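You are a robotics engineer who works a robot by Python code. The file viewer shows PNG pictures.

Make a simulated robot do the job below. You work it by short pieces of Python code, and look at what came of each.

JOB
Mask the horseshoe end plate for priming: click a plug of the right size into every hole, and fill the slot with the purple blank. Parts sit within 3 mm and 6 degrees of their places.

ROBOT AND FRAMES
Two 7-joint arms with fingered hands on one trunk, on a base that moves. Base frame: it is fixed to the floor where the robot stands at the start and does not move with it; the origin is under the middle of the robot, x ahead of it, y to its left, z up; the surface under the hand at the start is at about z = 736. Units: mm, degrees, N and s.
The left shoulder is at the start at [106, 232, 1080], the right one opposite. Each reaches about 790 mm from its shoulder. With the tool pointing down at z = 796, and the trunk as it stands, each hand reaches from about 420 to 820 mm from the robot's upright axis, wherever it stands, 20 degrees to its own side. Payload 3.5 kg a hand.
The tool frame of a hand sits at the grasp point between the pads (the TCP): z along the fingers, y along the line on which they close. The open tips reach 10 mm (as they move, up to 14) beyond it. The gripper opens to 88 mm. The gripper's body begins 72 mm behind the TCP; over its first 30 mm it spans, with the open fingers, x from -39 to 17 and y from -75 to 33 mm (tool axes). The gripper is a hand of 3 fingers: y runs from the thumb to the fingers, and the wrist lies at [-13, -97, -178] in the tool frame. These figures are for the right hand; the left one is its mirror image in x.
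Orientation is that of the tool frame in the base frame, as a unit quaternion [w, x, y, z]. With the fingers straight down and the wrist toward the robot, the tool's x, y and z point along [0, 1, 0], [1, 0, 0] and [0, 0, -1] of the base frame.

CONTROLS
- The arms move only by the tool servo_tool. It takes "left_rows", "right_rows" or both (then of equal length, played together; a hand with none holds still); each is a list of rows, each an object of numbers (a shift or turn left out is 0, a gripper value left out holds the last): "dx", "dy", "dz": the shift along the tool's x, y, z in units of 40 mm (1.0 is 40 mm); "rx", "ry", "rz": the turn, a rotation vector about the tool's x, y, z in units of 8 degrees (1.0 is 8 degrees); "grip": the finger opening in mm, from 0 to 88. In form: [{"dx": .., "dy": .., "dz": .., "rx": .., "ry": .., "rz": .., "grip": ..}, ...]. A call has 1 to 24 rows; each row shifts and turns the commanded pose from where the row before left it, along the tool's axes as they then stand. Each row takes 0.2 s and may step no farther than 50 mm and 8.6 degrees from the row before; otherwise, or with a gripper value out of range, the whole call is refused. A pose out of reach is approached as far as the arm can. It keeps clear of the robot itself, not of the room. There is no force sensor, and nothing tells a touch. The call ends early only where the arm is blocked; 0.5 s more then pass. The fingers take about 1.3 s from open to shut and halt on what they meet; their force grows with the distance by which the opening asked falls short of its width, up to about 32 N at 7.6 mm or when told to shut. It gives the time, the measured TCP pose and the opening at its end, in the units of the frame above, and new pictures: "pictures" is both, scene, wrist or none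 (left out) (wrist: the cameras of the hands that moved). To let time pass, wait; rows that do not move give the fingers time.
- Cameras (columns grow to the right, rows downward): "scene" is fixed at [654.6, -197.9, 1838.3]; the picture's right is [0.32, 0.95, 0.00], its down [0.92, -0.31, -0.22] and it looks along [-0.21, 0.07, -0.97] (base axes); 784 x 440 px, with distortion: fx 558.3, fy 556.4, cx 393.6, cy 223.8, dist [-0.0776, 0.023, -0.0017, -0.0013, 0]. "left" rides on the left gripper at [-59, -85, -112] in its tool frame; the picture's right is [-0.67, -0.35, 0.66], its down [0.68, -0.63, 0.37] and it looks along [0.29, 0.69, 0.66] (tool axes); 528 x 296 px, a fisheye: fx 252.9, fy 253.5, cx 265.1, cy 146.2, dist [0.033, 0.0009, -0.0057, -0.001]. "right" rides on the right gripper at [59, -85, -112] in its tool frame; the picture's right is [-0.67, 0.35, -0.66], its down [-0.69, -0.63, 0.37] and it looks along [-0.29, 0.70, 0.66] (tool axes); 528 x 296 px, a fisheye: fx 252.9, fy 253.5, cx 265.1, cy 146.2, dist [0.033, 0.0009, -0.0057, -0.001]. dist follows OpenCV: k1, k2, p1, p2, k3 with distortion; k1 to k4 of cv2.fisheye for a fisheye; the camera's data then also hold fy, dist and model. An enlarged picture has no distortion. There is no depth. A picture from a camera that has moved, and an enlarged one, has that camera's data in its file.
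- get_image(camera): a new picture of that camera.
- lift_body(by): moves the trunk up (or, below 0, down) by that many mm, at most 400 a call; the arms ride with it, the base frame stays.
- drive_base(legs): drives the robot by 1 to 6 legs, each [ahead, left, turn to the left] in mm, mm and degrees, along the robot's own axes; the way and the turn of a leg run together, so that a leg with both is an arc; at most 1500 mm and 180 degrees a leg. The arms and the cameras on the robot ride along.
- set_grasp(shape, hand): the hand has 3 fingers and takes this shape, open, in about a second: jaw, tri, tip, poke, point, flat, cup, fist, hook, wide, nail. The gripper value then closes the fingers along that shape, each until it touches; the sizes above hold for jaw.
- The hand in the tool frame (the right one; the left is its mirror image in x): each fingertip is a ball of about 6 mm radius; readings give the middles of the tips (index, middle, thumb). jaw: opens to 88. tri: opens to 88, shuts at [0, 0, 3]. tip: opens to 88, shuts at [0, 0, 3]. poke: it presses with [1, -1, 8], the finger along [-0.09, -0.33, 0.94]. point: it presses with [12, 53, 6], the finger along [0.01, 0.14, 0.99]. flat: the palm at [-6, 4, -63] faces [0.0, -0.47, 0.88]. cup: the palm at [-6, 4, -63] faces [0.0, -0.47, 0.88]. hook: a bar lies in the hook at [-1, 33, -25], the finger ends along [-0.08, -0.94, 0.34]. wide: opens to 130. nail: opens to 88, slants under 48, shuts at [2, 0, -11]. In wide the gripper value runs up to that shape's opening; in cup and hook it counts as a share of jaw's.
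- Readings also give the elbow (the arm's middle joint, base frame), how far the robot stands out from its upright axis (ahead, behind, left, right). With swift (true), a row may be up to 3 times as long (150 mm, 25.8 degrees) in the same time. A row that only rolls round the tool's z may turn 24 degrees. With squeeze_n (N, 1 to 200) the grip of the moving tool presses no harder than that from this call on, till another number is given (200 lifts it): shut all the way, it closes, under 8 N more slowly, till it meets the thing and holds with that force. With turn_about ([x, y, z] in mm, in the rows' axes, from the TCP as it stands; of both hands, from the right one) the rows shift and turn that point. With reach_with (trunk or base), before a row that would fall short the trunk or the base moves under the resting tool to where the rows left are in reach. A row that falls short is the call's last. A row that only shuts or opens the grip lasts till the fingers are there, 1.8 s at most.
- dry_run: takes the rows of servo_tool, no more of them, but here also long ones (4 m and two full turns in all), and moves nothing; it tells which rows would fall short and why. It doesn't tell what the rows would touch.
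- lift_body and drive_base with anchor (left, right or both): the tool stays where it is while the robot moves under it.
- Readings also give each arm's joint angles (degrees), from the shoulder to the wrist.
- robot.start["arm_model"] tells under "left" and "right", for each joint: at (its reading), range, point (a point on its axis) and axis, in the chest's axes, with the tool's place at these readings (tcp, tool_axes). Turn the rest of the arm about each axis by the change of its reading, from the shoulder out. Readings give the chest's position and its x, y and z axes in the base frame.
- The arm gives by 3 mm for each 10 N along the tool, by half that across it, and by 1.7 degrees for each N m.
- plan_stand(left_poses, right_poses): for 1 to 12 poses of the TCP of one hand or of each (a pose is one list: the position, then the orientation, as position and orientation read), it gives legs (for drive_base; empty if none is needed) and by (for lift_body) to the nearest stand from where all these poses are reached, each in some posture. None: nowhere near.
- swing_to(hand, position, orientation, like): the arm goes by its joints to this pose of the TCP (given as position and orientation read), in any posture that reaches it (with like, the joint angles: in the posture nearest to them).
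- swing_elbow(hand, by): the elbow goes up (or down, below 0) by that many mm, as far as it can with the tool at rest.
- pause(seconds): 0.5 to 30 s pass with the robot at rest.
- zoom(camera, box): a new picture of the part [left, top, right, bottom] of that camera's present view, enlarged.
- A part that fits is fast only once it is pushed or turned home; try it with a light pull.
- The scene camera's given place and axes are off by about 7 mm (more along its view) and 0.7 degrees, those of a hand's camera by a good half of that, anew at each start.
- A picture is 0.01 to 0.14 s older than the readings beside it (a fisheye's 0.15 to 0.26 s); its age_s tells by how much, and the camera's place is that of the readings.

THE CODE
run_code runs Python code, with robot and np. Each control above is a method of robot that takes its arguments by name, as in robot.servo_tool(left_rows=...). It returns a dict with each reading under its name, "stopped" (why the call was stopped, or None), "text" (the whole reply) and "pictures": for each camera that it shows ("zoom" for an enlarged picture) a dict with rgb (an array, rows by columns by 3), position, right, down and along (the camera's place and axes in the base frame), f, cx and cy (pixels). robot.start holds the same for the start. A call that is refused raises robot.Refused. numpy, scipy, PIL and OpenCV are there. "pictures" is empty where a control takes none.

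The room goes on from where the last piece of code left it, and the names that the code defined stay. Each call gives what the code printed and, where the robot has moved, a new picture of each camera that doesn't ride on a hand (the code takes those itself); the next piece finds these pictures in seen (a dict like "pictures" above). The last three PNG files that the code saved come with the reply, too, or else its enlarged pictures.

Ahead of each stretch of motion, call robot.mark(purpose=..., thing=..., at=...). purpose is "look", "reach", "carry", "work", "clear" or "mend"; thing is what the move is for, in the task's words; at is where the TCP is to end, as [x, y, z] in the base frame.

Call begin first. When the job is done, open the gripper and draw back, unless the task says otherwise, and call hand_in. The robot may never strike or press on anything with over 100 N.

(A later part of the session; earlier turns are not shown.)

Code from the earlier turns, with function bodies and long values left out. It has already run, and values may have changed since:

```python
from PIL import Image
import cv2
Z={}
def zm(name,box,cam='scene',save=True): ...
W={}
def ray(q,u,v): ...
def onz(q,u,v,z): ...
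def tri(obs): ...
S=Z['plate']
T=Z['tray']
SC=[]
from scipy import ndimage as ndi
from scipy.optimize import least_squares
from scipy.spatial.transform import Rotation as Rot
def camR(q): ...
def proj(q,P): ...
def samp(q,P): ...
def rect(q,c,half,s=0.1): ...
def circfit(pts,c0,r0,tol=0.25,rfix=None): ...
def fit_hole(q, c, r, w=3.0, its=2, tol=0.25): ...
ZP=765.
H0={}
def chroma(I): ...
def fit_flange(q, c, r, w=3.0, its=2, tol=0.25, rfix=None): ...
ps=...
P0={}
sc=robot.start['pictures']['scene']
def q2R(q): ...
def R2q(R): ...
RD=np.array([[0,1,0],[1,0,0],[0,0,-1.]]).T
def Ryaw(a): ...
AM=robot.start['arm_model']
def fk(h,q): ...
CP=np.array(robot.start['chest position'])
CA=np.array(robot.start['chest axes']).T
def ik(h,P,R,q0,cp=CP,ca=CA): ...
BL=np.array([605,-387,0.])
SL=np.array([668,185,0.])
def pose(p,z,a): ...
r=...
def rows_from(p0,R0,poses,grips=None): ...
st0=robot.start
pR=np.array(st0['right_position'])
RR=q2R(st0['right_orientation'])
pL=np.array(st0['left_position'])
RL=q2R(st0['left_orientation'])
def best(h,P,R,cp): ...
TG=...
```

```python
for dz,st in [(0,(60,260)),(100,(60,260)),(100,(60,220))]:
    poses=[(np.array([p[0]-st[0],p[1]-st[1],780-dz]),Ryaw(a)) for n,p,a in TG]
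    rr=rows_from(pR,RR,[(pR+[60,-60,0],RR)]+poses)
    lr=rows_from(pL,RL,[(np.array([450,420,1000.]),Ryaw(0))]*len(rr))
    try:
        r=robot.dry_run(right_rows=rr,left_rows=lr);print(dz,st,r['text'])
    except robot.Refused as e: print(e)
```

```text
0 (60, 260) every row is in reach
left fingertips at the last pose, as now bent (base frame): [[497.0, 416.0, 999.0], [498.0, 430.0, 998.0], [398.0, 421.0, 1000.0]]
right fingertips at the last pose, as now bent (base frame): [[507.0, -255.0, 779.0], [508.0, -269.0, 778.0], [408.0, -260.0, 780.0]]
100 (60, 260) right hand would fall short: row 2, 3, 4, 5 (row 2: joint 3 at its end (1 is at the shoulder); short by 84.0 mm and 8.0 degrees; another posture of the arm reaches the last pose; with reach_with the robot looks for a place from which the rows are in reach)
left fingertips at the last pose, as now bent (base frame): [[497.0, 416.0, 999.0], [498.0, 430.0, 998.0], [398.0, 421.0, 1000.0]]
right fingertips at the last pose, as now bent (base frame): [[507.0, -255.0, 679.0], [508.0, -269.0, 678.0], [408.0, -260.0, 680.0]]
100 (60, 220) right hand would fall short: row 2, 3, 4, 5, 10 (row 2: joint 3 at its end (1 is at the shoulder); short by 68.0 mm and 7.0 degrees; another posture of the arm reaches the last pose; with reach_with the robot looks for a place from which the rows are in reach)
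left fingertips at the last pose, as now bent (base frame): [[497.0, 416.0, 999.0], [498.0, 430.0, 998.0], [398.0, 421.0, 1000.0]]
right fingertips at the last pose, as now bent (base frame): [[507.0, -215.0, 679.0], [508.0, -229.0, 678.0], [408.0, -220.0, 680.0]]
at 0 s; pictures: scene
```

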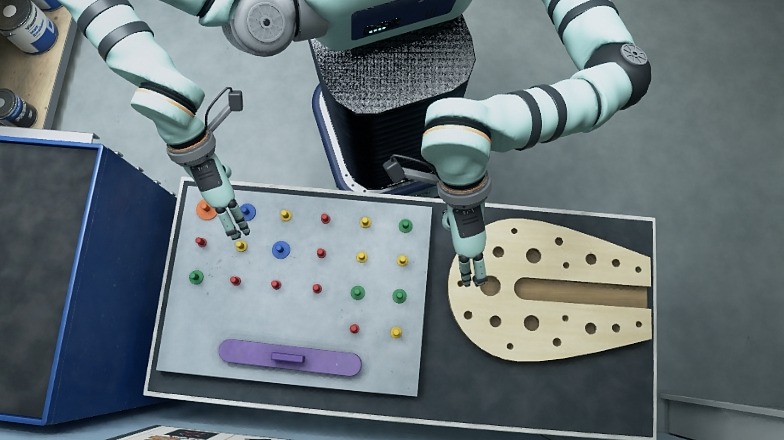

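```python
DH=dict(O=40,B=30,G=22,Y=16,R=12)
CAL={c:np.zeros(6) for c in ('scene','left','right')}   # camera-frame shift (mm), rotation (deg)
def corr(q,cal=None):
    d=CAL[q['cam']] if cal is None else cal; R=camR(q); R2=R@Rot.from_rotvec(np.radians(d[3:])).as_matrix()
    o=dict(q); o['position']=np.array(q['position'])+R@d[:3]; o['right'],o['down'],o['along']=R2.T; return o
def view(cam):
    q=robot.get_image(camera=cam)['pictures'][cam]; q['cam']=cam; return q
def zoom_at(full,P,size=88):
    uv=proj(corr(full),P); Hh,Ww=full['rgb'].shape[:2]
    w=size; h=size if full['cam']!='scene' else size*440/784
    l=np.clip(uv[0]-w/2,0,Ww-w); t=np.clip(uv[1]-h/2,0,Hh-h)
    q=robot.zoom(camera=full['cam'],box=[int(round(l)),int(round(t)),int(round(l+w)),int(round(t+h))])['pictures']['zoom']; q['cam']=full['cam']; return q
def inview(full,P,m=12):
    c=corr(full); C=(np.array(P)-c['position'])@camR(c)
    if C[2]<=0.45*np.linalg.norm(C): return False
    uv=proj(c,P); Hh,Ww=full['rgb'].shape[:2]; return m<uv[0]<Ww-m and m<uv[1]<Hh-m
def stad(x,o,pts,zs,t):
    # distance of the centre x from the line of sight between the flange's top and bottom
    d=pts-o; a=o[:2]+d[:,:2]*((zs-o[2])/d[:,2:]); b=o[:2]+d[:,:2]*((zs-t-o[2])/d[:,2:])
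    ab=b-a; s=np.clip(((x[:2]-a)*ab).sum(1)/((ab*ab).sum(1)+1e-9),0,1)
    return np.linalg.norm(a+s[:,None]*ab-x[:2],axis=1)-x[2]
TF=2.0
def fit_flange2(q,c,r,w=4.0,tol=0.25):
    c=np.array(c,float); an=np.linspace(0,2*np.pi,120,endpoint=False); o=np.array(q['position']); rng=np.random.default_rng(0)
    for it in range(2):
        rs=np.arange(max(r-w,0.5),r+w+1,0.05)
        P=np.stack([c[0]+np.outer(np.cos(an),rs),c[1]+np.outer(np.sin(an),rs),np.full((120,len(rs)),c[2]-TF/2)],-1)
        I=samp(q,P); ok=~np.isnan(I).any((1,2))
        if ok.sum()<50: return None
        I=np.nan_to_num(I); bg=np.median(I[ok,-1],0)
        D=np.linalg.norm(I-bg,axis=-1)
        G=-ndi.gaussian_filter1d(D,2.5,axis=1,order=1)
        # outermost strong edge
        k=np.zeros(120,int)
        for i in range(120):
            g=G[i]; pk=np.where((g[1:-1]>g[:-2])&(g[1:-1]>=g[2:])&(g[1:-1]>0.5*g.max()))[0]+1
            k[i]=pk[-1] if len(pk) else 0
        ok&=(k>1)&(k<len(rs)-2); pts=P[np.arange(120),k][ok]
        if len(pts)<25: return None
        f=circfit(pts[:,:2],c,r+0.3,0.6)
        if f is None: return None
        x=f[0].copy(); x[2]=r
        for s in (0.5,0.15): x=least_squares(stad,x,args=(o,pts,c[2],TF),loss='cauchy',f_scale=s).x
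        m=np.abs(stad(x,o,pts,c[2],TF))<tol
        c[:2]=x[:2]; rr=x[2]; w=2.2
    return c,rr,m.sum()/120
POS={**{k:v.copy() for k,v in H0.items()},**{k:v.copy() for k,v in P0.items()}}
def rad(n): return DH[n[0]]/2 if n[0].isupper() else DH[n[0].upper()]/2+3
OBS=[];IMS=[]
def measure(q,n,w=4.0,keep=True,minq=0.45):
    c=corr(q); f=(fit_hole if n[0].isupper() else fit_flange2)(c,POS[n],rad(n),w=w)
    if f is None or f[2]<minq or abs(f[1]/rad(n)-1)>0.06: return None
    C=(f[0]-c['position'])@camR(c); d=np.linalg.norm(C)
    if keep: OBS.append(dict(cam=q['cam'],n=n,p=np.array(q['position']),R=camR(q),dir=C/d,ang=f[1]/d,q=f[2],view=q.get('view')))
    return f
for q in SC: q['cam']='scene'; q['view']='s'
for n in POS:
    best_=None
    for q in SC:
        f=measure(q,n,w=3,keep=False)
        if f and (best_ is None or f[2]>best_[0]): best_=(f[2],q)
    if best_: measure(best_[1],n,w=3)
    else: print('scene misses',n)
def survey(cam,names,tag,size=88,w=4.0,pr=True):
    full=view(cam); qs=[]; out={}
    for n in names:
        if not inview(full,POS[n]): continue
        q=None
        for qq in qs:
            uv=proj(corr(qq),POS[n]+(rad(n)+5)*np.array([[1,0,0],[-1,0,0],[0,1,0],[0,-1,0]]))
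            if (uv>5).all() and (uv[:,0]<qq['rgb'].shape[1]-5).all() and (uv[:,1]<qq['rgb'].shape[0]-5).all(): q=qq
        if q is None: q=zoom_at(full,POS[n],size); q['view']=tag; qs.append(q); IMS.append(q)
        f=measure(q,n,w=w)
        if f: out[n]=f
    if pr: print(tag,' '.join('%s(%.1f,%.1f|%.3f|%d)'%(n,*(f[0]-POS[n])[:2],f[1]/rad(n),f[2]*100) for n,f in out.items()))
    return full,qs,out
_=survey('right',list(POS),'r0',w=6)
_=survey('left',list(POS),'l0',w=6)
Image.fromarray(IMS[1]['rgb']).save('a.png')
```

```text
scene misses Y1
r0 R0(1.0,3.4|0.979|83) b1(4.8,4.1|0.977|100) b2(3.5,4.3|0.977|100) g1(1.4,2.1|0.981|85) g2(0.2,3.3|0.981|85) g3(1.1,3.8|0.979|85) y1(0.9,2.6|0.989|72) y2(-0.2,4.0|0.998|69) y3(2.3,2.5|0.987|78) y4(1.8,3.1|0.986|76) y5(4.0,3.3|0.984|98) y6(4.4,4.8|0.986|75) r1(0.4,4.7|0.982|81) r2(3.0,2.8|0.978|78) r3(2.5,3.5|0.979|78) r4(1.9,4.4|0.979|78) r5(2.8,5.2|0.978|81) r6(3.7,5.8|0.979|77)
l0 O(0.1,3.3|1.001|95) B1(-0.5,4.1|0.998|84) B2(0.9,4.1|0.997|94) G1(-0.5,3.5|0.997|93) G2(0.9,3.4|1.001|100) Y2(0.9,2.9|1.004|95) Y4(1.2,4.5|0.994|92) R0(0.2,2.8|0.996|95) R2(1.5,3.7|0.995|99) R3(-0.4,4.6|0.990|90) R5(-0.8,5.5|0.972|93) g1(-1.5,1.8|1.001|100) g2(0.0,1.7|1.001|100) g3(0.1,0.7|1.001|100) y1(-0.6,1.8|1.020|81) y2(0.8,1.7|1.004|71) y3(-1.4,1.1|1.008|62) y4(-0.4,1.1|1.010|65) r1(0.9,0.6|0.993|77)
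at 0 s; pictures: a.png
```

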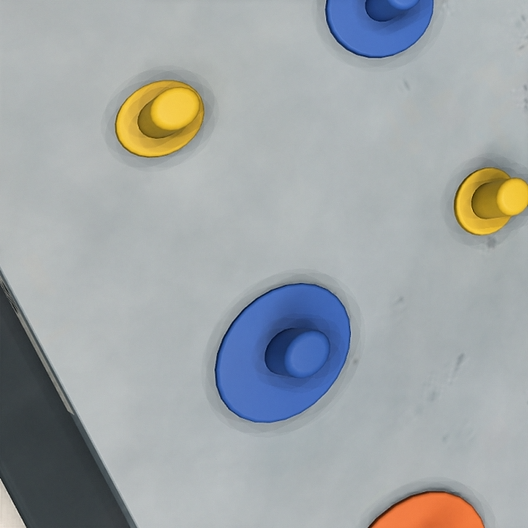

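```python
from scipy.sparse import lil_matrix
ZH=[762.,764.]
VOFF={}
def bundle(pr=True,vs=(0.25,0.05)):
    global ZH
    names=list(POS); cams=['scene','left','right']; views=sorted({o['view'] for o in OBS if o['cam']!='scene'})
    ni=np.array([names.index(o['n']) for o in OBS]); ci=np.array([cams.index(o['cam']) for o in OBS])
    vi=np.array([views.index(o['view']) if o['cam']!='scene' else -1 for o in OBS])
    p=np.array([o['p'] for o in OBS]);R=np.array([o['R'] for o in OBS]);D=np.array([o['dir'] for o in OBS]);A=np.array([o['ang'] for o in OBS])
    Q=np.array([o['q'] for o in OBS]); rr=np.array([rad(o['n']) for o in OBS]); isH=np.array([n[0].isupper() for n in names]); N=len(names); V=len(views)
    sig=np.where(ci==0,0.2,np.where(ci==1,0.3,0.15))/np.minimum(1,Q/0.8)**2
    sig=sig*np.array([2.5 if (o['n'][0]=='y' and o['cam']!='scene') else 1 for o in OBS])
    e1=np.cross(D,[0,1,0.01]);e1/=np.linalg.norm(e1,axis=1)[:,None];e2=np.cross(D,e1)
    pri=np.array([[5,5,9,.5,.5,.5],[3,3,3,.3,.3,.3],[3,3,3,.3,.3,.3]])
    def unpack(x): return x[:18].reshape(3,6),x[18:20],x[20:24],x[24:24+2*N].reshape(N,2),x[24+2*N:].reshape(V,6)
    def f(x,full=False):
        cal,z,b,xy,vo=unpack(x); X=np.c_[xy,np.where(isH,z[0],z[1])][ni]
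        d=cal[ci]+np.vstack([vo,np.zeros(6)])[vi]
        C=np.einsum('nij,ni->nj',R,X-p)-d[:,:3]; C=Rot.from_rotvec(np.radians(d[:,3:])).inv().apply(C)
        dist=np.linalg.norm(C,axis=1); bias=np.where(isH[ni],b[0]+b[2]*dist/1000,b[1]+b[3]*dist/1000)
        r=np.c_[(C*e1).sum(1),(C*e2).sum(1),A*dist-rr-bias]
        if full: return r
        r=r/sig[:,None]/[1,1,0.6]; r=np.sign(r)*np.sqrt(2*4*(np.sqrt(1+r*r/4)-1))
        return np.r_[r.ravel(),(cal/pri).ravel(),b/0.15,(vo/np.repeat(vs,3)).ravel()]
    x0=np.r_[np.array([CAL[c] for c in cams]).ravel(),ZH,np.zeros(4),np.array([POS[n][:2] for n in names]).ravel(),np.array([VOFF.get(v,np.zeros(6)) for v in views]).ravel()]
    s=least_squares(f,x0,method='trf',x_scale='jac',max_nfev=40)
    cal,z,b,xy,vo=unpack(s.x); ZH=list(z)
    for i,c in enumerate(cams): CAL[c]=cal[i]
    for i,v in enumerate(views): VOFF[v]=vo[i]
    for i,n in enumerate(names): POS[n]=np.r_[xy[i],z[0] if isH[i] else z[1]]
    r=f(s.x,True); sd=np.sqrt(np.diag(np.linalg.pinv(s.jac.T@s.jac)))
    if pr:
        with np.printoptions(precision=2):
            for i,c in enumerate(cams): print(c,cal[i],'sd',sd[6*i:6*i+6],'rms',np.sqrt((r[ci==i]**2).mean(0)))
            print('z',z,sd[18:20],'bias',b,'xy sd',sd[24:26]); print({v:VOFF[v] for v in views[-6:]})
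    return r
r=bundle()
_=survey('right',[n for n in POS if n in('Y1','O','G1','R1','Y2','G2','B1')],'r0',w=3)
_=survey('left',['Y1','G1','R1','Y3'],'l0',w=5)
r=bundle()
print({n:POS[n] for n in POS})
```

```text
code13:32: RuntimeWarning: invalid value encountered in sqrt
  r=f(s.x,True); sd=np.sqrt(np.diag(np.linalg.pinv(s.jac.T@s.jac)))
scene [ 2.69  2.07 -6.08  0.03  0.05 -0.33] sd [3.09 3.49 3.34 0.18 0.16 0.19] rms [0.03 0.03 0.03]
left [ 1.39 -0.24  4.51 -0.12 -0.19  0.08] sd [2.11 2.12 2.06 0.18 0.14 0.15] rms [0.11 0.06 0.07]
right [ 1.37  1.83 -4.69 -0.08  0.23  0.01] sd [2.19 2.19 2.13 0.15 0.13 0.15] rms [0.06 0.04 0.07]
z [762.8  761.08] [2.62 2.6 ] bias [-0.04  0.01  0.01 -0.02] xy sd [2.42 2.41]
{'l0': array([ 0.01, -0.  ,  0.03, -0.  , -0.01,  0.  ]), 'r0': array([ 0.01,  0.01, -0.03, -0.  ,  0.01,  0.  ])}
r0 
l0 G1(-0.1,-0.1|0.997|93)
scene [ 2.69  2.08 -6.04  0.03  0.04 -0.33] sd [3.09 3.49 3.33 0.18 0.16 0.19] rms [0.03 0.03 0.03]
left [ 1.37 -0.25  4.52 -0.12 -0.18  0.08] sd [2.11 2.12 2.06 0.18 0.14 0.15] rms [0.11 0.06 0.07]
right [ 1.36  1.86 -4.7  -0.08  0.23  0.01] sd [2.19 2.19 2.13 0.15 0.13 0.15] rms [0.06 0.04 0.07]
z [762.79 761.08] [2.62 2.6 ] bias [-0.04  0.01  0.01 -0.02] xy sd [2.41 2.4 ]
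{'l0': array([ 0.01, -0.  ,  0.03, -0.  , -0.01,  0.  ]), 'r0': array([ 0.01,  0.01, -0.03, -0.  ,  0.01,  0.  ])}
{'O': array([599.3,  23.3, 762.8]), 'B1': array([570.6, 125.6, 762.8]), 'B2': array([692.5,  74.4, 762.8]), 'G1': array([541.5,  61.6, 762.8]), 'G2': array([667.2,   8.9, 762.8]), 'G3': array([613.3, 232.7, 762.8]), 'G4': array([739. , 180. , 762.8]), 'Y1': array([ -118243.3, -1627985.3,      762.8]), 'Y2': array([639.2, -37. , 762.8]), 'Y3': array([559.5, 184.6, 762.8]), 'Y4': array([742.4, 107.8, 762.8]), 'Y5': array([636.4, 277.3, 762.8]), 'Y6': array([754.7, 227.8, 762.8]), 'R0': array([576.8, -30.3, 762.8]), 'R1': array([511.6, 106.8, 762.8]), 'R2': array([720.4,  19.2, 762.8]), 'R3': array([608.7, 180.3, 762.8]), 'R4': array([704.7, 140. , 762.8]), 'R5': array([663.1, 315. , 762.8]), 'R6': array([762.9, 273.3, 762.8]), 'o': array([ 276.5, -463.8,  761.1]), 'b1': array([ 307.8, -389.5,  761.1]), 'b2': array([ 403.3, -344.7,  761.1]), 'g1': array([433.7, -95.5, 761.1]), 'g2': array([ 562.9, -150.8,  761.1]), 'g3': array([ 531.4, -225.7,  761.1]), 'g4': array([ 404.6, -518.7,  761.1]), 'y1': array([ 498.5, -123.4,  761.1]), 'y2': array([ 627.3, -178.8,  761.1]), 'y3': array([ 402.7, -169.1,  761.1]), 'y4': array([ 466.9, -196.9,  761.1]), 'y5': array([ 339.3, -316.1,  761.1]), 'y6': array([ 371.9, -417.4,  761.1]), 'r1': array([ 595.6, -252.3,  761.1]), 'r2': array([ 370.9, -242.7,  761.1]), 'r3': array([ 435.2, -270.5,  761.1]), 'r4': array([ 499.5, -298.2,  761.1]), 'r5': array([ 467.9, -371.7,  761.1]), 'r6': array([ 436.3, -445.3,  761.1]), 'r7': array([ 340.3, -490.9,  761.1])}
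at 0 s; pictures: 055_zoom.png
```

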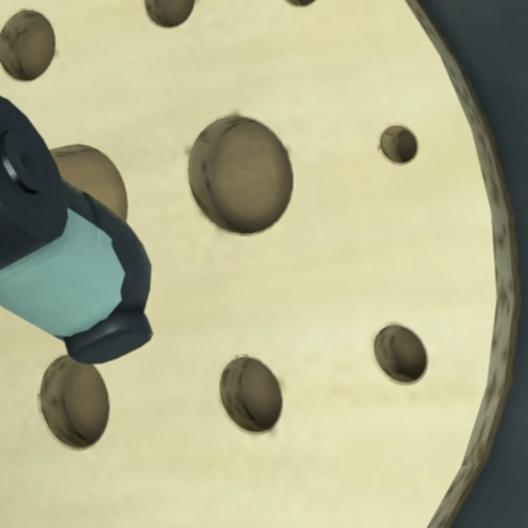

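```python
POS['Y1']=np.r_[onz(corr(IMS[-1]),401,354,ZH[0])]
print(POS['Y1'],measure(IMS[-1],'Y1'))
r=bundle(pr=False)
def drawball(im,c,P,r,col=(255,0,0)):
    d=P-c['position'];d/=np.linalg.norm(d);a=np.cross(d,[0,0.1,1]);a/=np.linalg.norm(a);b=np.cross(d,a)
    an=np.linspace(0,2*np.pi,60);uv=proj(c,P+r*(np.outer(np.cos(an),a)+np.outer(np.sin(an),b)))
    cv2.polylines(im,[np.round(uv*16).astype(np.int32)],True,col,1,cv2.LINE_AA,4)
full=view('right');tips=[pR+RR@np.array(t) for t in st0['right_fingertips']]
ims=[]
for P in (tips[0],tips[2]):
    q=zoom_at(full,P,80); im=np.clip(255*(q['rgb']/255.)**0.6,0,255).astype(np.uint8)
    for t in tips:
        drawball(im,corr(q),t,6); drawball(im,q,t,6,(0,255,0))
    ims.append(im)
Image.fromarray(np.hstack(ims)).save('a.png')
```

```text
[527.9   9.3 762.8] (array([528.3,   9.5, 762.8]), np.float64(7.958399119419767), np.float64(0.9833333333333333))
at 0 s; pictures: a.png
```

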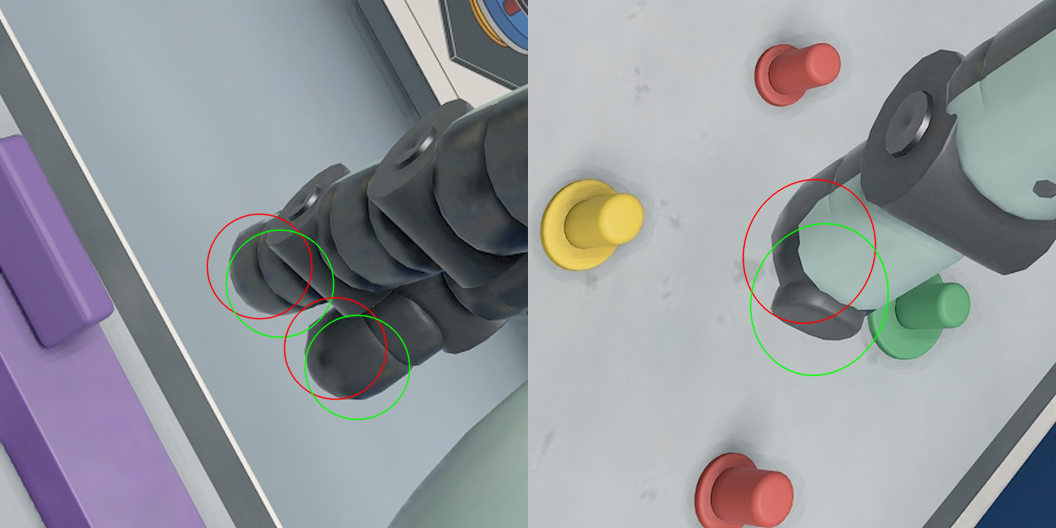

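```python
PAIRS=[('o','O'),('b1','B1'),('b2','B2'),('g1','G3'),('g2','G4'),('g3','G1'),('g4','G2'),
       ('y1','Y5'),('y2','Y6'),('y3','Y3'),('y4','Y4'),('y5','Y1'),('y6','Y2'),
       ('r1','R6'),('r2','R5'),('r3','R3'),('r4','R4'),('r5','R2'),('r6','R1'),('r7','R0')]
def yaw_for(p,st):
    b=np.degrees(np.arctan2(p[1]-(st[1]-236),p[0]-(st[0]+102)))
    return float(np.clip(0.62*b+3,-48,22))
for st in [(45,265),(35,270),(55,255)]:
  print(st)
  for i in range(0,20,3):
    poses=[]
    for a,b in PAIRS[i:i+3]:
        for n in (a,b): poses.append((np.array([POS[n][0]-st[0],POS[n][1]-st[1],768]),Ryaw(yaw_for(POS[n],st))))
    if i==18: poses+=[(np.array([608-st[0],-386-st[1],785]),Ryaw(-23.7)),(np.array([672-st[0],192-st[1],775]),Ryaw(-23.7))]
    rr=rows_from(pR,RR,poses); lr=rows_from(pL,RL,[(np.array([440,320,1050.]),Ryaw(-25))]*len(rr))
    try: print('  ',i,robot.dry_run(right_rows=rr,left_rows=lr)['text'].split('\n')[0])
    except robot.Refused as e: print(e)
```

```text
(45, 265)
   0 right hand would fall short: row 1, 2 (row 1: joint 2, 4 at its end (1 is at the shoulder); short by 364.0 mm and 35.0 degrees; another posture of the arm reaches the last pose; with reach_with the robot looks for a place from which the rows are in reach)
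   3 right hand would fall short: row 1, 2, 3, 4, 5, 6 (row 1: joint 2, 4 at its end (1 is at the shoulder); short by 215.0 mm and 11.0 degrees; another posture of the arm reaches the last pose; with reach_with the robot looks for a place from which the rows are in reach)
   6 right hand would fall short: row 1, 2 (row 1: joint 3, 5 at its end (1 is at the shoulder); short by 44.0 mm and 3.0 degrees; another posture of the arm reaches the last pose; with reach_with the robot looks for a place from which the rows are in reach)
   9 right hand would fall short: row 1 (row 1: joint 2, 4 at its end (1 is at the shoulder); short by 225.0 mm and 18.0 degrees; another posture of the arm reaches the last pose; with reach_with the robot looks for a place from which the rows are in reach)
   12 every row is in reach
   15 every row is in reach
   18 every row is in reach
(35, 270)
   0 right hand would fall short: row 1, 2 (row 1: joint 2 at its end (1 is at the shoulder); short by 359.0 mm and 33.0 degrees; another posture of the arm reaches the last pose; with reach_with the robot looks for a place from which the rows are in reach)
   3 right hand would fall short: row 1, 2, 3, 4, 5, 6 (row 1: joint 2, 4 at its end (1 is at the shoulder); short by 215.0 mm and 10.0 degrees; another posture of the arm reaches the last pose; with reach_with the robot looks for a place from which the rows are in reach)
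   6 right hand would fall short: row 1 (row 1: joint 5 at its end (1 is at the shoulder); short by 49.0 mm and 3.0 degrees; another posture of the arm reaches the last pose; with reach_with the robot looks for a place from which the rows are in reach)
   9 right hand would fall short: row 1 (row 1: joint 2, 4 at its end (1 is at the shoulder); short by 215.0 mm and 17.0 degrees; another posture of the arm reaches the last pose; with reach_with the robot looks for a place from which the rows are in reach)
   12 every row is in reach
   15 every row is in reach
   18 every row is in reach
(55, 255)
   0 right hand would fall short: row 1, 2 (row 1: joint 2, 4 at its end (1 is at the shoulder); short by 364.0 mm and 35.0 degrees; another posture of the arm reaches the last pose; with reach_with the robot looks for a place from which the rows are in reach)
   3 right hand would fall short: row 1, 2, 3, 4, 5, 6 (row 1: joint 2, 4 at its end (1 is at the shoulder); short by 222.0 mm and 10.0 degrees; another posture of the arm reaches the last pose; with reach_with the robot looks for a place from which the rows are in reach)
   6 right hand would fall short: row 1, 2 (row 1: joint 3, 5 at its end (1 is at the shoulder); short by 32.0 mm and 2.0 degrees; another posture of the arm reaches the last pose; with reach_with the robot looks for a place from which the rows are in reach)
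   9 right hand would fall short: row 1, 2, 3, 4, 5 (row 1: joint 2, 4 at its end (1 is at the shoulder); short by 229.0 mm and 19.0 degrees; another posture of the arm reaches the last pose; with reach_with the robot looks for a place from which the rows are in reach)
   12 every row is in reach
   15 every row is in reach
   18 every row is in reach
at 0 s; pictures: scene
```

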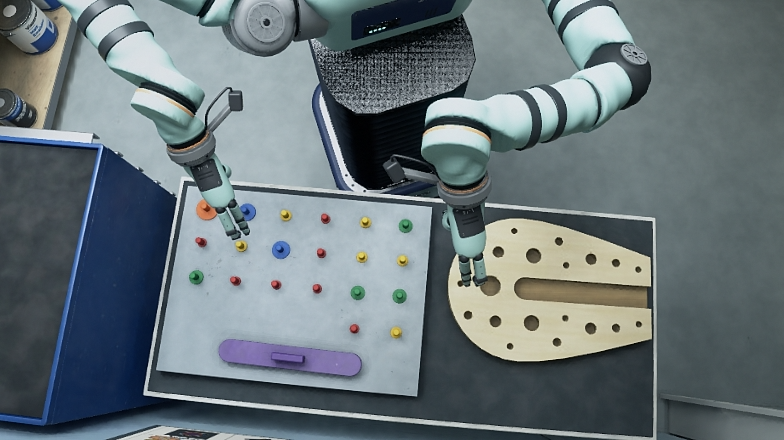

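```python
for st in [(45,265),(35,270)]:
  print(st)
  for i in range(0,20,3):
    poses=[(np.array([470,-420,900.]),Ryaw(-10))]
    for a,b in PAIRS[i:i+3]:
        for n in (a,b): poses.append((np.array([POS[n][0]-st[0],POS[n][1]-st[1],768]),Ryaw(yaw_for(POS[n],st))))
    if i==18: poses+=[(np.array([608-st[0],-386-st[1],785]),Ryaw(-23.7)),(np.array([672-st[0],192-st[1],775]),Ryaw(-23.7))]
    rr=rows_from(pR,RR,poses); lr=rows_from(pL,RL,[(np.array([440,320,1050.]),Ryaw(-25))]*len(rr))
    try: print('  ',i,robot.dry_run(right_rows=rr,left_rows=lr)['text'].split('\n')[0])
    except robot.Refused as e: print(e)
```

```text
(45, 265)
   0 every row is in reach
   3 every row is in reach
   6 every row is in reach
   9 every row is in reach
   12 every row is in reach
   15 every row is in reach
   18 every row is in reach
(35, 270)
   0 every row is in reach
   3 every row is in reach
   6 every row is in reach
   9 every row is in reach
   12 every row is in reach
   15 every row is in reach
   18 every row is in reach
at 0 s; pictures: scene
```

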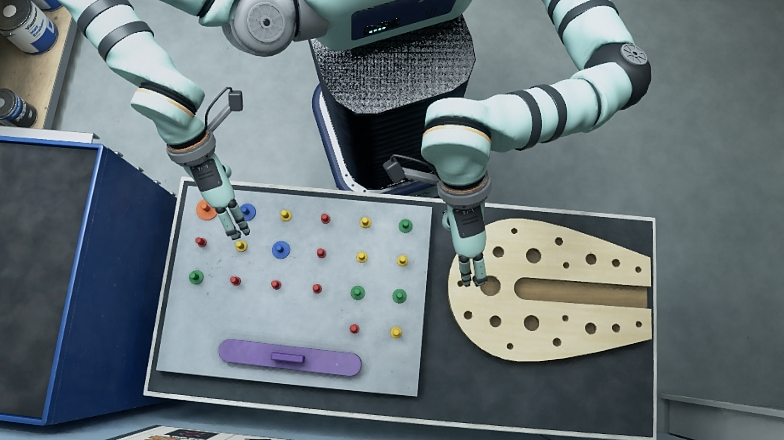

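```python
robot.mark(purpose='reach',thing='plugs and horseshoe end plate',at=[406,-88,1012])
r=robot.drive_base(legs=[[40,268,0]]); print(r['text']); LAST=r
_=survey('right',list(POS),'r1',w=6)
Image.fromarray(_[0]['rgb']).resize((1056,592),Image.LANCZOS).save('a.png')
```

```text
t: 2.5
left_position: [587.6, 202.5, 1073.0]
left_orientation: [0.0, 0.708, 0.707, 0.0]
left_opening: 87.6
left_shape: jaw
left_fingertips: [[-5.2, 49.0, 2.1], [8.9, 50.6, 2.1], [-0.1, -49.7, 1.1]]
left_joint angles: [114.2, 26.3, -55.6, 83.7, 109.0, -129.9, 121.3]
left_elbow: [441.0, 481.7, 1148.2]
right_position: [402.8, -90.6, 1011.1]
right_orientation: [-0.001, 0.708, 0.706, 0.0]
right_opening: 87.5
right_shape: jaw
right_fingertips: [[4.9, 48.9, 2.1], [-9.3, 50.0, 3.2], [0.2, -49.9, 1.3]]
right_joint angles: [64.5, 146.9, -45.3, 142.4, 123.2, -45.2, 43.0]
right_elbow: [33.3, -176.3, 1258.0]
trunk travel left (down, up): [-150.0, 305.0]
robot x, y, heading: [34.1, 272.2, -0.2]
stands out: [613.0, 238.0, 300.0, 520.0]
chest position: [85.3, 266.6, 1067.3]
chest axes: [[0.9696, -0.0015, -0.2448], [0.0019, 1.0, 0.0015], [0.2448, -0.0019, 0.9696]]
r1 O(0.4,-3.4|1.000|95) B1(0.6,-3.4|1.000|100) B2(0.5,-3.6|1.000|100) G1(0.5,-3.3|1.000|97) G2(0.3,-3.6|1.000|97) G3(0.9,-3.5|0.997|98) G4(0.7,-3.8|0.992|81) Y1(0.4,-3.3|1.003|100) Y2(0.3,-3.5|1.002|94) Y3(0.7,-3.4|1.002|100) Y4(0.4,-3.7|0.993|96) R0(0.3,-3.4|1.005|97) R1(0.6,-3.2|1.003|95) R2(0.2,-3.5|0.993|97) R3(0.7,-3.5|1.002|95) R4(0.6,-3.7|0.995|95) g1(0.1,-2.8|0.999|90) g2(-0.1,-3.0|1.000|87) g3(-0.1,-2.8|1.000|66) y1(0.1,-2.9|1.004|76) y2(-0.2,-3.0|1.007|76) y3(0.0,-2.8|1.005|82) y4(0.0,-2.8|1.000|69) r1(-0.4,-2.9|1.002|80) r3(-0.2,-2.8|1.001|80)
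at 3 s; pictures: scene, a.png
```

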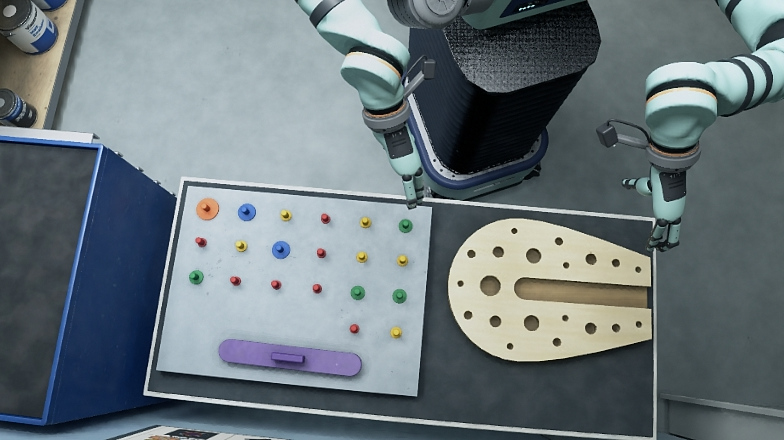

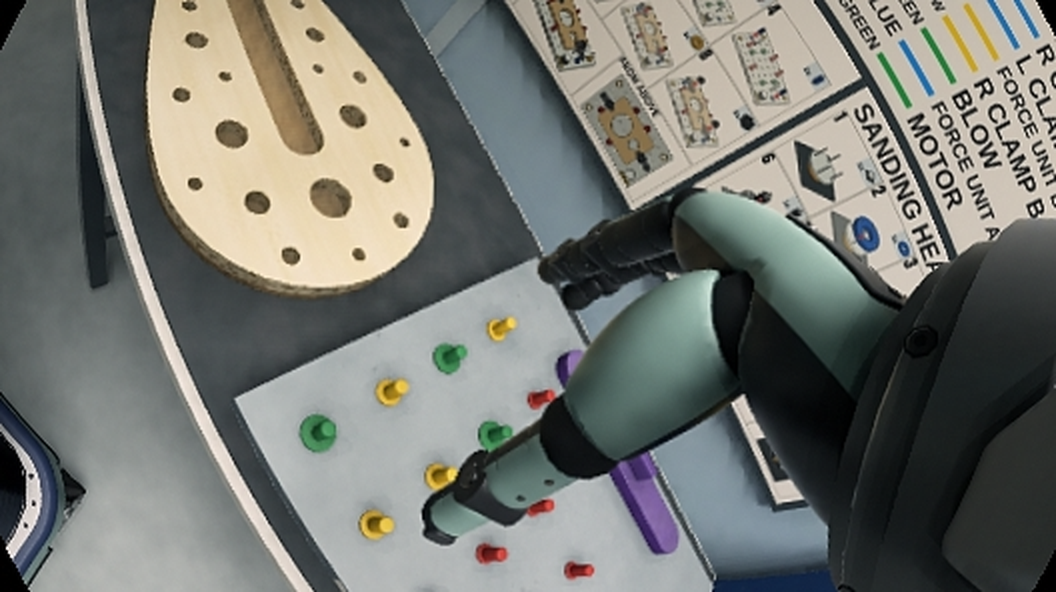

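```python
full=_[0]
with np.printoptions(precision=3):
    for rr_,q in ((st0,W['right']),(LAST,full)):
        R=q2R(rr_['right_orientation']); print(rr_['right_position'],rr_['right_orientation'],R.T@(q['position']-np.array(rr_['right_position'])),(R.T@camR(q)).ravel())
    r=robot.get_image(camera='right'); print(r['text']); print(r.keys())
_=survey('left',list(POS),'l1',w=6)
full=view('scene'); 
q=zoom_at(full,POS['Y1'],130); q['view']='s'; print(measure(q,'Y1',w=2),measure(q,'O',w=2),measure(q,'R0',w=2))
q=zoom_at(full,POS['b1'],130); q['view']='s'; print(measure(q,'o',w=2),measure(q,'b1',w=2))
print(robot.servo_tool.__doc__)
```

```text
[366.0, -356.0, 1012.4] [-0.001, 0.707, 0.707, 0.0] [  58.457  -85.057 -110.697] [-0.669 -0.686 -0.286  0.348 -0.629  0.695 -0.656  0.366  0.659]
[402.8, -90.6, 1011.1] [-0.001, 0.708, 0.706, 0.0] [  58.522  -83.825 -112.399] [-0.67  -0.685 -0.286  0.348 -0.63   0.694 -0.655  0.366  0.661]
taken
dict_keys(['stopped', 'text', 'taken', 'pictures'])
l1 O(-0.4,-3.2|0.996|97) B1(-0.5,-3.3|0.993|96) B2(-0.6,-3.3|0.997|95) G1(-0.5,-3.3|0.990|98) G2(-0.5,-3.2|0.995|95) G3(-0.6,-3.4|0.994|80) G4(-0.7,-3.4|1.000|95) Y1(-0.4,-3.3|0.989|100) Y2(-0.4,-3.2|0.992|96) Y3(-0.6,-3.3|0.989|94) Y4(-0.7,-3.3|0.999|98) Y5(-0.7,-3.4|1.003|100) Y6(-0.7,-3.5|1.001|95) R0(-0.4,-3.3|0.989|97) R1(-0.5,-3.3|0.978|95) R2(-0.5,-3.2|0.989|100) R3(-0.6,-3.4|0.989|91) R4(-0.6,-3.4|0.998|94) R5(-0.7,-3.4|1.001|97) R6(-0.6,-3.6|1.002|99)
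(array([528.4,   9.5, 762.8]), np.float64(7.9634013319880745), np.float64(1.0)) (array([599.3,  23.3, 762.8]), np.float64(19.95199747157996), np.float64(0.6)) (array([576.7, -30.3, 762.8]), np.float64(5.9709616220922435), np.float64(0.9416666666666667))
(array([ 276.4, -463.8,  761.1]), np.float64(22.910918341932224), np.float64(0.9666666666666667)) (array([ 307.8, -389.5,  761.1]), np.float64(17.907858803317257), np.float64(1.0))
None
at 3 s; pictures: 115_zoom.png, 117_zoom.png, 118_zoom.png
```

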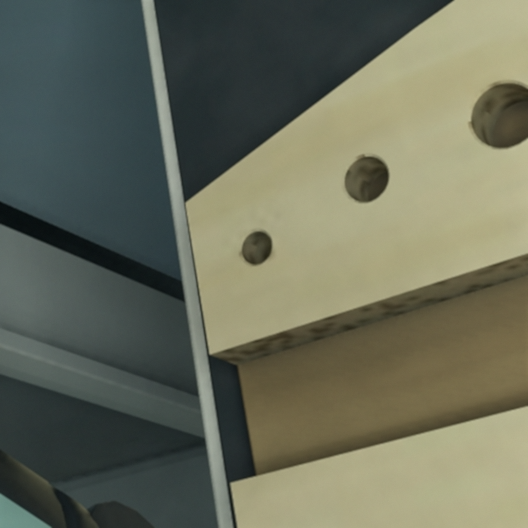

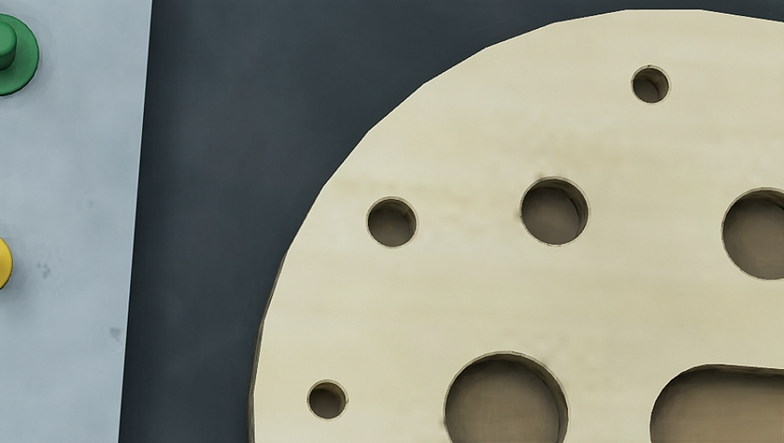

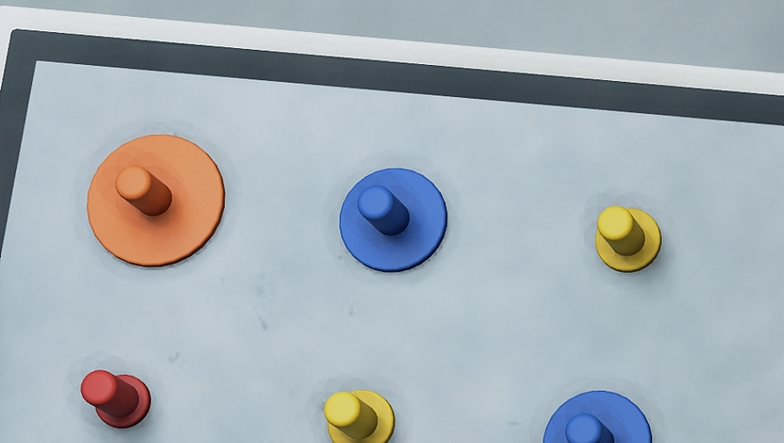

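```python
import inspect
src_v={'r0':(3,0.2),'l0':(3,0.2)}
for o in OBS:
    if o['view'] in ('r0','l0','s'): o['p']=o['p']+[0,-3.3,0]
SCSH=np.array([0,-3.3,0])
for n in POS: POS[n]=POS[n]+SCSH
_corr=corr
def corr(q,cal=None):
    o=_corr(q,cal)
    if q['cam']=='scene': o['position']=o['position']+SCSH
    return o
def bundle(pr=True,vs=(0.4,0.06)):
    global ZH
    names=list(POS); cams=['scene','left','right']; views=sorted({o['view'] for o in OBS if o['cam']!='scene'})
    ni=np.array([names.index(o['n']) for o in OBS]); ci=np.array([cams.index(o['cam']) for o in OBS])
    vi=np.array([views.index(o['view']) if o['cam']!='scene' else -1 for o in OBS])
    p=np.array([o['p'] for o in OBS]);R=np.array([o['R'] for o in OBS]);D=np.array([o['dir'] for o in OBS]);A=np.array([o['ang'] for o in OBS])
    Q=np.array([o['q'] for o in OBS]); rr=np.array([rad(o['n']) for o in OBS]); isH=np.array([n[0].isupper() for n in names]); N=len(names); V=len(views)
    sig=np.where(ci==0,0.1,np.where(ci==1,0.2,0.1))/np.minimum(1,Q/0.8)**2
    sig=sig*np.array([2.5 if (o['n'][0]=='y' and o['cam']!='scene') else 1 for o in OBS])
    e1=np.cross(D,[0,1,0.01]);e1/=np.linalg.norm(e1,axis=1)[:,None];e2=np.cross(D,e1)
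    pri=np.array([[5,5,9,.5,.5,.5],[3,3,3,.3,.3,.3],[3,3,3,.3,.3,.3]]); VS=np.array([np.repeat(src_v.get(v,vs),3) for v in views])
    def unpack(x): return x[:18].reshape(3,6),x[18:20],x[20:24],x[24:24+2*N].reshape(N,2),x[24+2*N:].reshape(V,6)
    def f(x,full=False):
        cal,z,b,xy,vo=unpack(x); X=np.c_[xy,np.where(isH,z[0],z[1])][ni]
        d=cal[ci]+np.vstack([vo,np.zeros(6)])[vi]
        C=np.einsum('nij,ni->nj',R,X-p)-d[:,:3]; C=Rot.from_rotvec(np.radians(d[:,3:])).inv().apply(C)
        dist=np.linalg.norm(C,axis=1); bias=np.where(isH[ni],b[0]+b[2]*dist/1000,b[1]+b[3]*dist/1000)
        r=np.c_[(C*e1).sum(1),(C*e2).sum(1),A*dist-rr-bias]
        if full: return r
        r=r/sig[:,None]/[1,1,0.6]; r=np.sign(r)*np.sqrt(2*4*(np.sqrt(1+r*r/4)-1))
        return np.r_[r.ravel(),(cal/pri).ravel(),b/0.15,(vo/VS).ravel()]
    x0=np.r_[np.array([CAL[c] for c in cams]).ravel(),ZH,np.zeros(4),np.array([POS[n][:2] for n in names]).ravel(),np.array([VOFF.get(v,np.zeros(6)) for v in views]).ravel()]
    s=least_squares(f,x0,method='trf',x_scale='jac',max_nfev=40)
    cal,z,b,xy,vo=unpack(s.x); ZH=list(z)
    for i,c in enumerate(cams): CAL[c]=cal[i]
    for i,v in enumerate(views): VOFF[v]=vo[i]
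    for i,n in enumerate(names): POS[n]=np.r_[xy[i],z[0] if isH[i] else z[1]]
    r=f(s.x,True); sd=np.sqrt(np.abs(np.diag(np.linalg.pinv(s.jac.T@s.jac))))
    if pr:
        with np.printoptions(precision=2):
            for i,c in enumerate(cams): print(c,cal[i],'sd',sd[6*i:6*i+6],'rms',np.sqrt((r[ci==i]**2).mean(0)))
            print('z',z,sd[18:20],'bias',b,'xy sd',sd[24:26])
            for v in list(VOFF)[-7:]: print('  ',v,VOFF[v])
    return r
r=bundle()
def curve(pts,radii):
    pts=[np.array(p,float) for p in pts]; out=[pts[0]]
    for i in range(1,len(pts)-1):
        a,b,c=pts[i-1:i+2]; la=np.linalg.norm(b-a); lc=np.linalg.norm(c-b); r1,r2=radii[i-1]
        r1=min(r1,la*(1 if i==1 else .5)); r2=min(r2,lc*(1 if i==len(pts)-2 else .5))
        A=b+(a-b)/la*r1; C=b+(c-b)/lc*r2
        for t in np.linspace(0,1,25): out.append((1-t)**2*A+2*t*(1-t)*b+t*t*C)
    out.append(pts[-1]); out=np.array(out); s=np.r_[0,np.cumsum(np.linalg.norm(np.diff(out,axis=0),axis=1))]
    k=np.r_[True,np.diff(s)>1e-6]; return out[k],s[k]
def timed(pts,radii,vmax=46,acc=14,v0=4,v1=3,slow0=0,slow1=0,vs=9,n=None):
    P,s=curve(pts,radii); L=s[-1]; g=np.linspace(0,L,600)
    v=np.minimum(np.minimum(np.sqrt(v0**2+2*acc*g),np.sqrt(v1**2+2*acc*(L-g))),vmax)
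    if slow0: v=np.minimum(v,np.sqrt(vs**2+2*acc*np.maximum(g-slow0,0)))
    if slow1: v=np.minimum(v,np.sqrt(vs**2+2*acc*np.maximum(L-slow1-g,0)))
    t=np.r_[0,np.cumsum(np.diff(g)/(0.5*(v[1:]+v[:-1])))]
    n=n or max(1,int(np.ceil(t[-1]))); ss=np.interp(np.arange(1,n+1)/n*t[-1],t,g)
    return np.stack([np.interp(ss,s,P[:,i]) for i in range(3)],1)
def with_yaw(p0,P,R0,R1):
    h=np.cumsum(np.linalg.norm(np.diff(np.vstack([p0,P])[:,:2],axis=0),axis=1))
    u=h/h[-1] if h[-1]>20 else np.arange(1,len(P)+1)/len(P)
    rv=Rot.from_matrix(R0.T@R1).as_rotvec()
    return [(P[i],R0@Rot.from_rotvec(rv*u[i]).as_matrix()) for i in range(len(P))]
CMD=dict(p=np.array([403.6,-90.3,1011.8]),R=q2R(LAST['right_orientation']))
LOG=[]
def play(poses,grips=None,left=None,dry=True,**kw):
    global LAST
    rows=rows_from(CMD['p'],CMD['R'],poses,grips); a=dict(right_rows=rows)
    if left is not None: a['left_rows']=left
    if dry:
        d=robot.dry_run(**a)['text']
        if not d.startswith('every row'): raise RuntimeError(d)
    r=robot.servo_tool(**a,**kw); LAST=r; CMD['p']=np.array(poses[-1][0],float); CMD['R']=poses[-1][1]
    e=np.array(r['right_position'])-CMD['p']; er=np.degrees(Rot.from_matrix(q2R(r['right_orientation'])@CMD['R'].T).as_rotvec())
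    LOG.append((r['t'],CMD['p'].copy(),e,er))
    print('t',r['t'],'cmd',CMD['p'],'err',e,er,'open',r['right_opening'],'stop',r['stopped'])
    if r['stopped']: raise RuntimeError(r['text'])
    return r
ST=(39,266)
mid=np.array([480,-215,895.])
P=timed([CMD['p'],[500,-130,960],mid],[(80,80)]); poses=with_yaw(CMD['p'],P,CMD['R'],Ryaw(-10)); n=len(poses)
pl=np.array(LAST['left_position']);Rl=q2R(LAST['left_orientation'])
n=12
P=timed([CMD['p'],[500,-130,960],mid],[(80,80)],n=n); poses=with_yaw(CMD['p'],P,CMD['R'],Ryaw(-10))
PLp=timed([pl,[500,570,1055]],[],n=n); lrows=rows_from(pl,Rl,with_yaw(pl,PLp,Rl,Ryaw(-25)))
print(max(np.linalg.norm([r['dx'],r['dy'],r['dz']])*40 for r in lrows))
robot.mark(purpose='reach',thing='orange plug',at=[float(x) for x in (*POS['o'][:2],776)])
r=play(poses,np.linspace(80,32,n),left=lrows); print(r['text'])
_=survey('right',[k for k in POS],'r2',w=4); r=bundle()
```

```text
scene [ 3.42  4.45 -7.03  0.17 -0.02 -0.28] sd [2.35 2.43 2.42 0.08 0.08 0.17] rms [0.03 0.03 0.03]
left [ 1.16 -0.35  4.64 -0.08 -0.13  0.12] sd [2.07 2.08 2.04 0.15 0.11 0.14] rms [0.09 0.05 0.06]
right [ 1.03  2.63 -5.42 -0.08  0.24 -0.05] sd [2.09 2.04 2.03 0.13 0.09 0.13] rms [0.05 0.05 0.05]
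z [762.06 760.13] [2.21 2.21] bias [ 0.01  0.05 -0.03 -0.04] xy sd [2.04 2.07]
   l0 [ 0.71  0.08 -0.21 -0.05 -0.02  0.01]
   r0 [ 0.05  0.46  0.02 -0.03  0.03  0.09]
   l1 [ 0.01 -0.01  0.09  0.   -0.    0.  ]
   r1 [ 0.02  0.04 -0.1  -0.    0.01 -0.01]
42.27174555364645
t 6.1 cmd [ 480. -215.  895.] err [-2.2  0.4  0.6] [-0.  -0.   0.3] open 38.2 stop None
t: 6.1
left_position: [498.3, 571.6, 1056.9]
left_orientation: [-0.001, 0.844, 0.537, -0.002]
left_opening: 87.6
left_shape: jaw
left_fingertips: [[-5.2, 49.0, 2.1], [8.9, 50.6, 2.1], [-0.1, -49.7, 1.1]]
left_joint angles: [50.0, 79.0, 8.0, 119.2, 130.0, -117.8, 61.1]
left_elbow: [259.8, 779.6, 1045.6]
right_position: [477.8, -214.6, 895.6]
right_orientation: [0.0, 0.764, 0.645, 0.0]
right_opening: 38.2
right_shape: jaw
right_fingertips: [[4.6, 30.4, 3.2], [-9.2, 22.2, 3.2], [-0.3, -23.0, 1.9]]
right_joint angles: [52.7, 125.4, -61.9, 121.1, 90.0, -32.4, 51.1]
right_elbow: [119.2, -234.5, 1209.7]
left joints allow a turn about the tool's z of: [50.0, -80.0]
right joints allow a turn about the tool's z of: [80.0, 0.0]
trunk travel left (down, up): [-150.0, 305.0]
robot x, y, heading: [34.0, 272.1, -0.2]
stands out: [524.0, 238.0, 589.0, 571.0]
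chest position: [83.0, 268.2, 1068.7]
chest axes: [[0.9702, -0.0019, -0.2425], [0.002, 1.0, 0.0002], [0.2425, -0.0007, 0.9702]]
r2 O(-1.2,2.7|1.001|99) G1(-1.2,2.8|1.001|95) Y1(-1.1,2.8|1.000|96) Y2(-0.8,2.9|1.011|52) R0(-1.0,2.7|1.010|76) g1(-1.2,2.2|1.004|100) g2(-0.9,2.4|1.003|87) g3(-0.6,2.1|1.004|85) y1(-0.8,2.3|1.011|70) y2(-0.8,2.5|1.004|75) y3(-1.1,1.9|1.011|83) y4(-0.8,1.9|1.011|70) r1(-0.6,2.2|1.005|80) r3(-0.7,1.6|1.006|81) r4(-0.5,1.7|1.004|65) r5(-0.5,1.3|1.007|80)
scene [ 6.05  5.33 -6.26  0.14 -0.03 -0.35] sd [2.21 2.28 2.35 0.08 0.07 0.14] rms [0.03 0.03 0.03]
left [-0.5  -0.64  6.08 -0.12 -0.18  0.08] sd [1.98 2.02 1.96 0.13 0.1  0.12] rms [0.09 0.05 0.06]
right [ 1.39  0.36 -3.7  -0.02  0.26 -0.03] sd [1.94 1.83 1.9  0.11 0.07 0.1 ] rms [0.05 0.05 0.05]
z [763.1 761.1] [2.16 2.16] bias [-0.01  0.02 -0.02 -0.04] xy sd [1.89 1.95]
   l0 [ 0.28  0.2   0.29 -0.04 -0.02  0.01]
   r0 [-0.41 -0.47 -0.41 -0.03 -0.02  0.03]
   l1 [-0.01 -0.01  0.1  -0.   -0.01  0.  ]
   r1 [-0.24 -0.23 -0.68  0.01 -0.05 -0.07]
   r2 [ 0.27  0.25  0.62 -0.    0.06  0.06]
at 6 s; pictures: scene, 130_zoom.png, 131_zoom.png, 132_zoom.png
```

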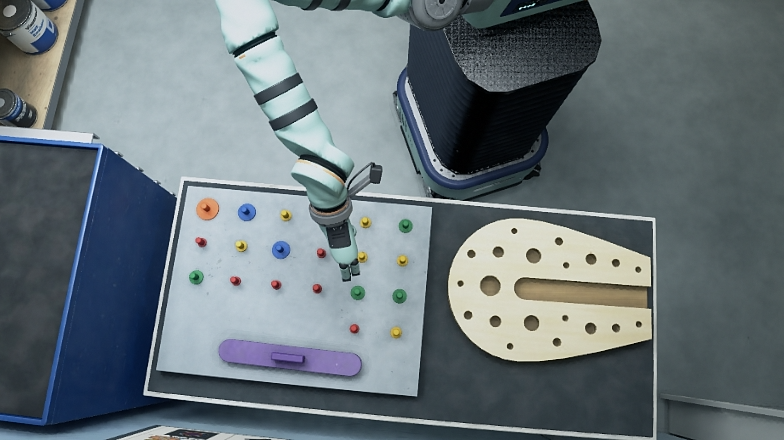

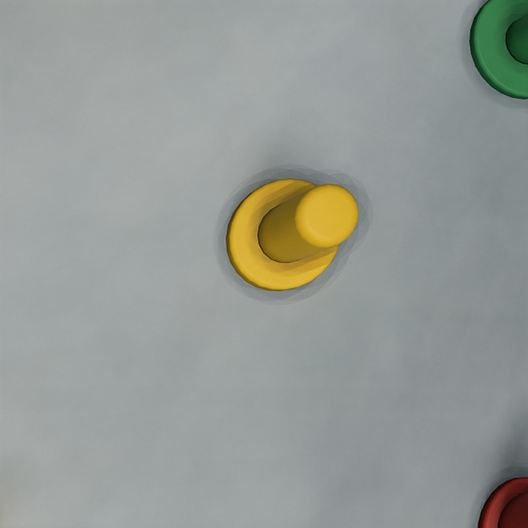

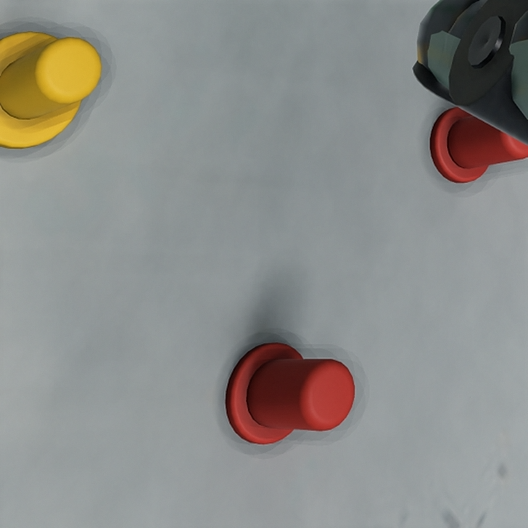

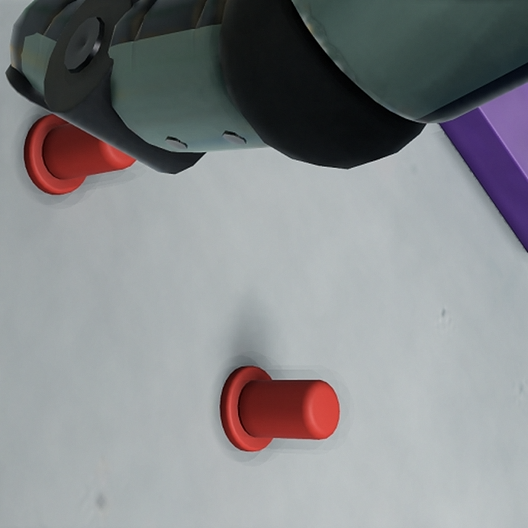

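```python
def tcp_for(n,yaw,z,off=(-2,0.5)):
    R=Ryaw(yaw); p=np.r_[POS[n][:2],z]-R@np.r_[off,0]; return p,R
yw=-46
p,R=tcp_for('o',yw,808)
P=timed([CMD['p'],np.r_[p[:2],860],p],[(90,40)],slow1=10); poses=with_yaw(CMD['p'],P,CMD['R'],R)
r=play(poses,[32]*len(poses)); print(r['right_fingertips'],r['right_joint angles'])
full,qs,out=survey('right',[k for k in POS],'r3',w=5); r=bundle()
q=zoom_at(full,CMD['p']+[0,0,-20],150); Image.fromarray(q['rgb']).resize((1056,1056)).save('a.png')
Image.fromarray(full['rgb']).resize((1056,592),Image.LANCZOS).save('b.png')
```

```text
t 9.1 cmd [ 279.2 -464.   808. ] err [-1.7  1.2  0.8] [-0.1 -0.1  0.2] open 33.3 stop None
[[5.4, 22.0, 3.4], [-9.2, 22.2, 3.2], [-0.5, -22.2, 2.5]] [75.1, 131.7, -120.7, 94.3, 120.7, -7.4, 10.0]
r3 o(-4.3,-0.7|0.994|73) b1(-4.4,-1.0|0.993|94) b2(-4.9,-1.3|0.994|92) g4(-5.1,-0.4|1.000|88) r6(-5.3,-0.7|0.998|80) r7(-4.8,-0.6|0.998|79)
scene [ 7.62  2.22 -6.55  0.14  0.01 -0.23] sd [1.93 1.8  2.3  0.08 0.06 0.13] rms [0.03 0.04 0.03]
left [-1.94  2.59  5.88 -0.06 -0.14  0.18] sd [1.71 1.63 1.6  0.13 0.1  0.11] rms [0.1  0.05 0.06]
right [-1.76 -0.08 -6.33 -0.09  0.3   0.06] sd [1.59 1.18 1.54 0.1  0.07 0.09] rms [0.05 0.05 0.05]
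z [762.24 760.23] [2.13 2.13] bias [ 0.    0.04 -0.02 -0.04] xy sd [1.1  1.56]
   l0 [ 0.69  0.58 -0.22 -0.03 -0.01 -0.  ]
   r0 [-0.58 -0.04 -0.65 -0.04 -0.02  0.04]
   l1 [-0.05  0.04  0.11  0.   -0.    0.01]
   r1 [-0.4  -0.45 -0.58 -0.   -0.04 -0.06]
   r2 [ 0.32  0.85  0.67 -0.04  0.06  0.05]
   r3 [ 0.07 -0.4  -0.2   0.05 -0.    0.01]
at 9 s; pictures: scene, a.png, b.png
```

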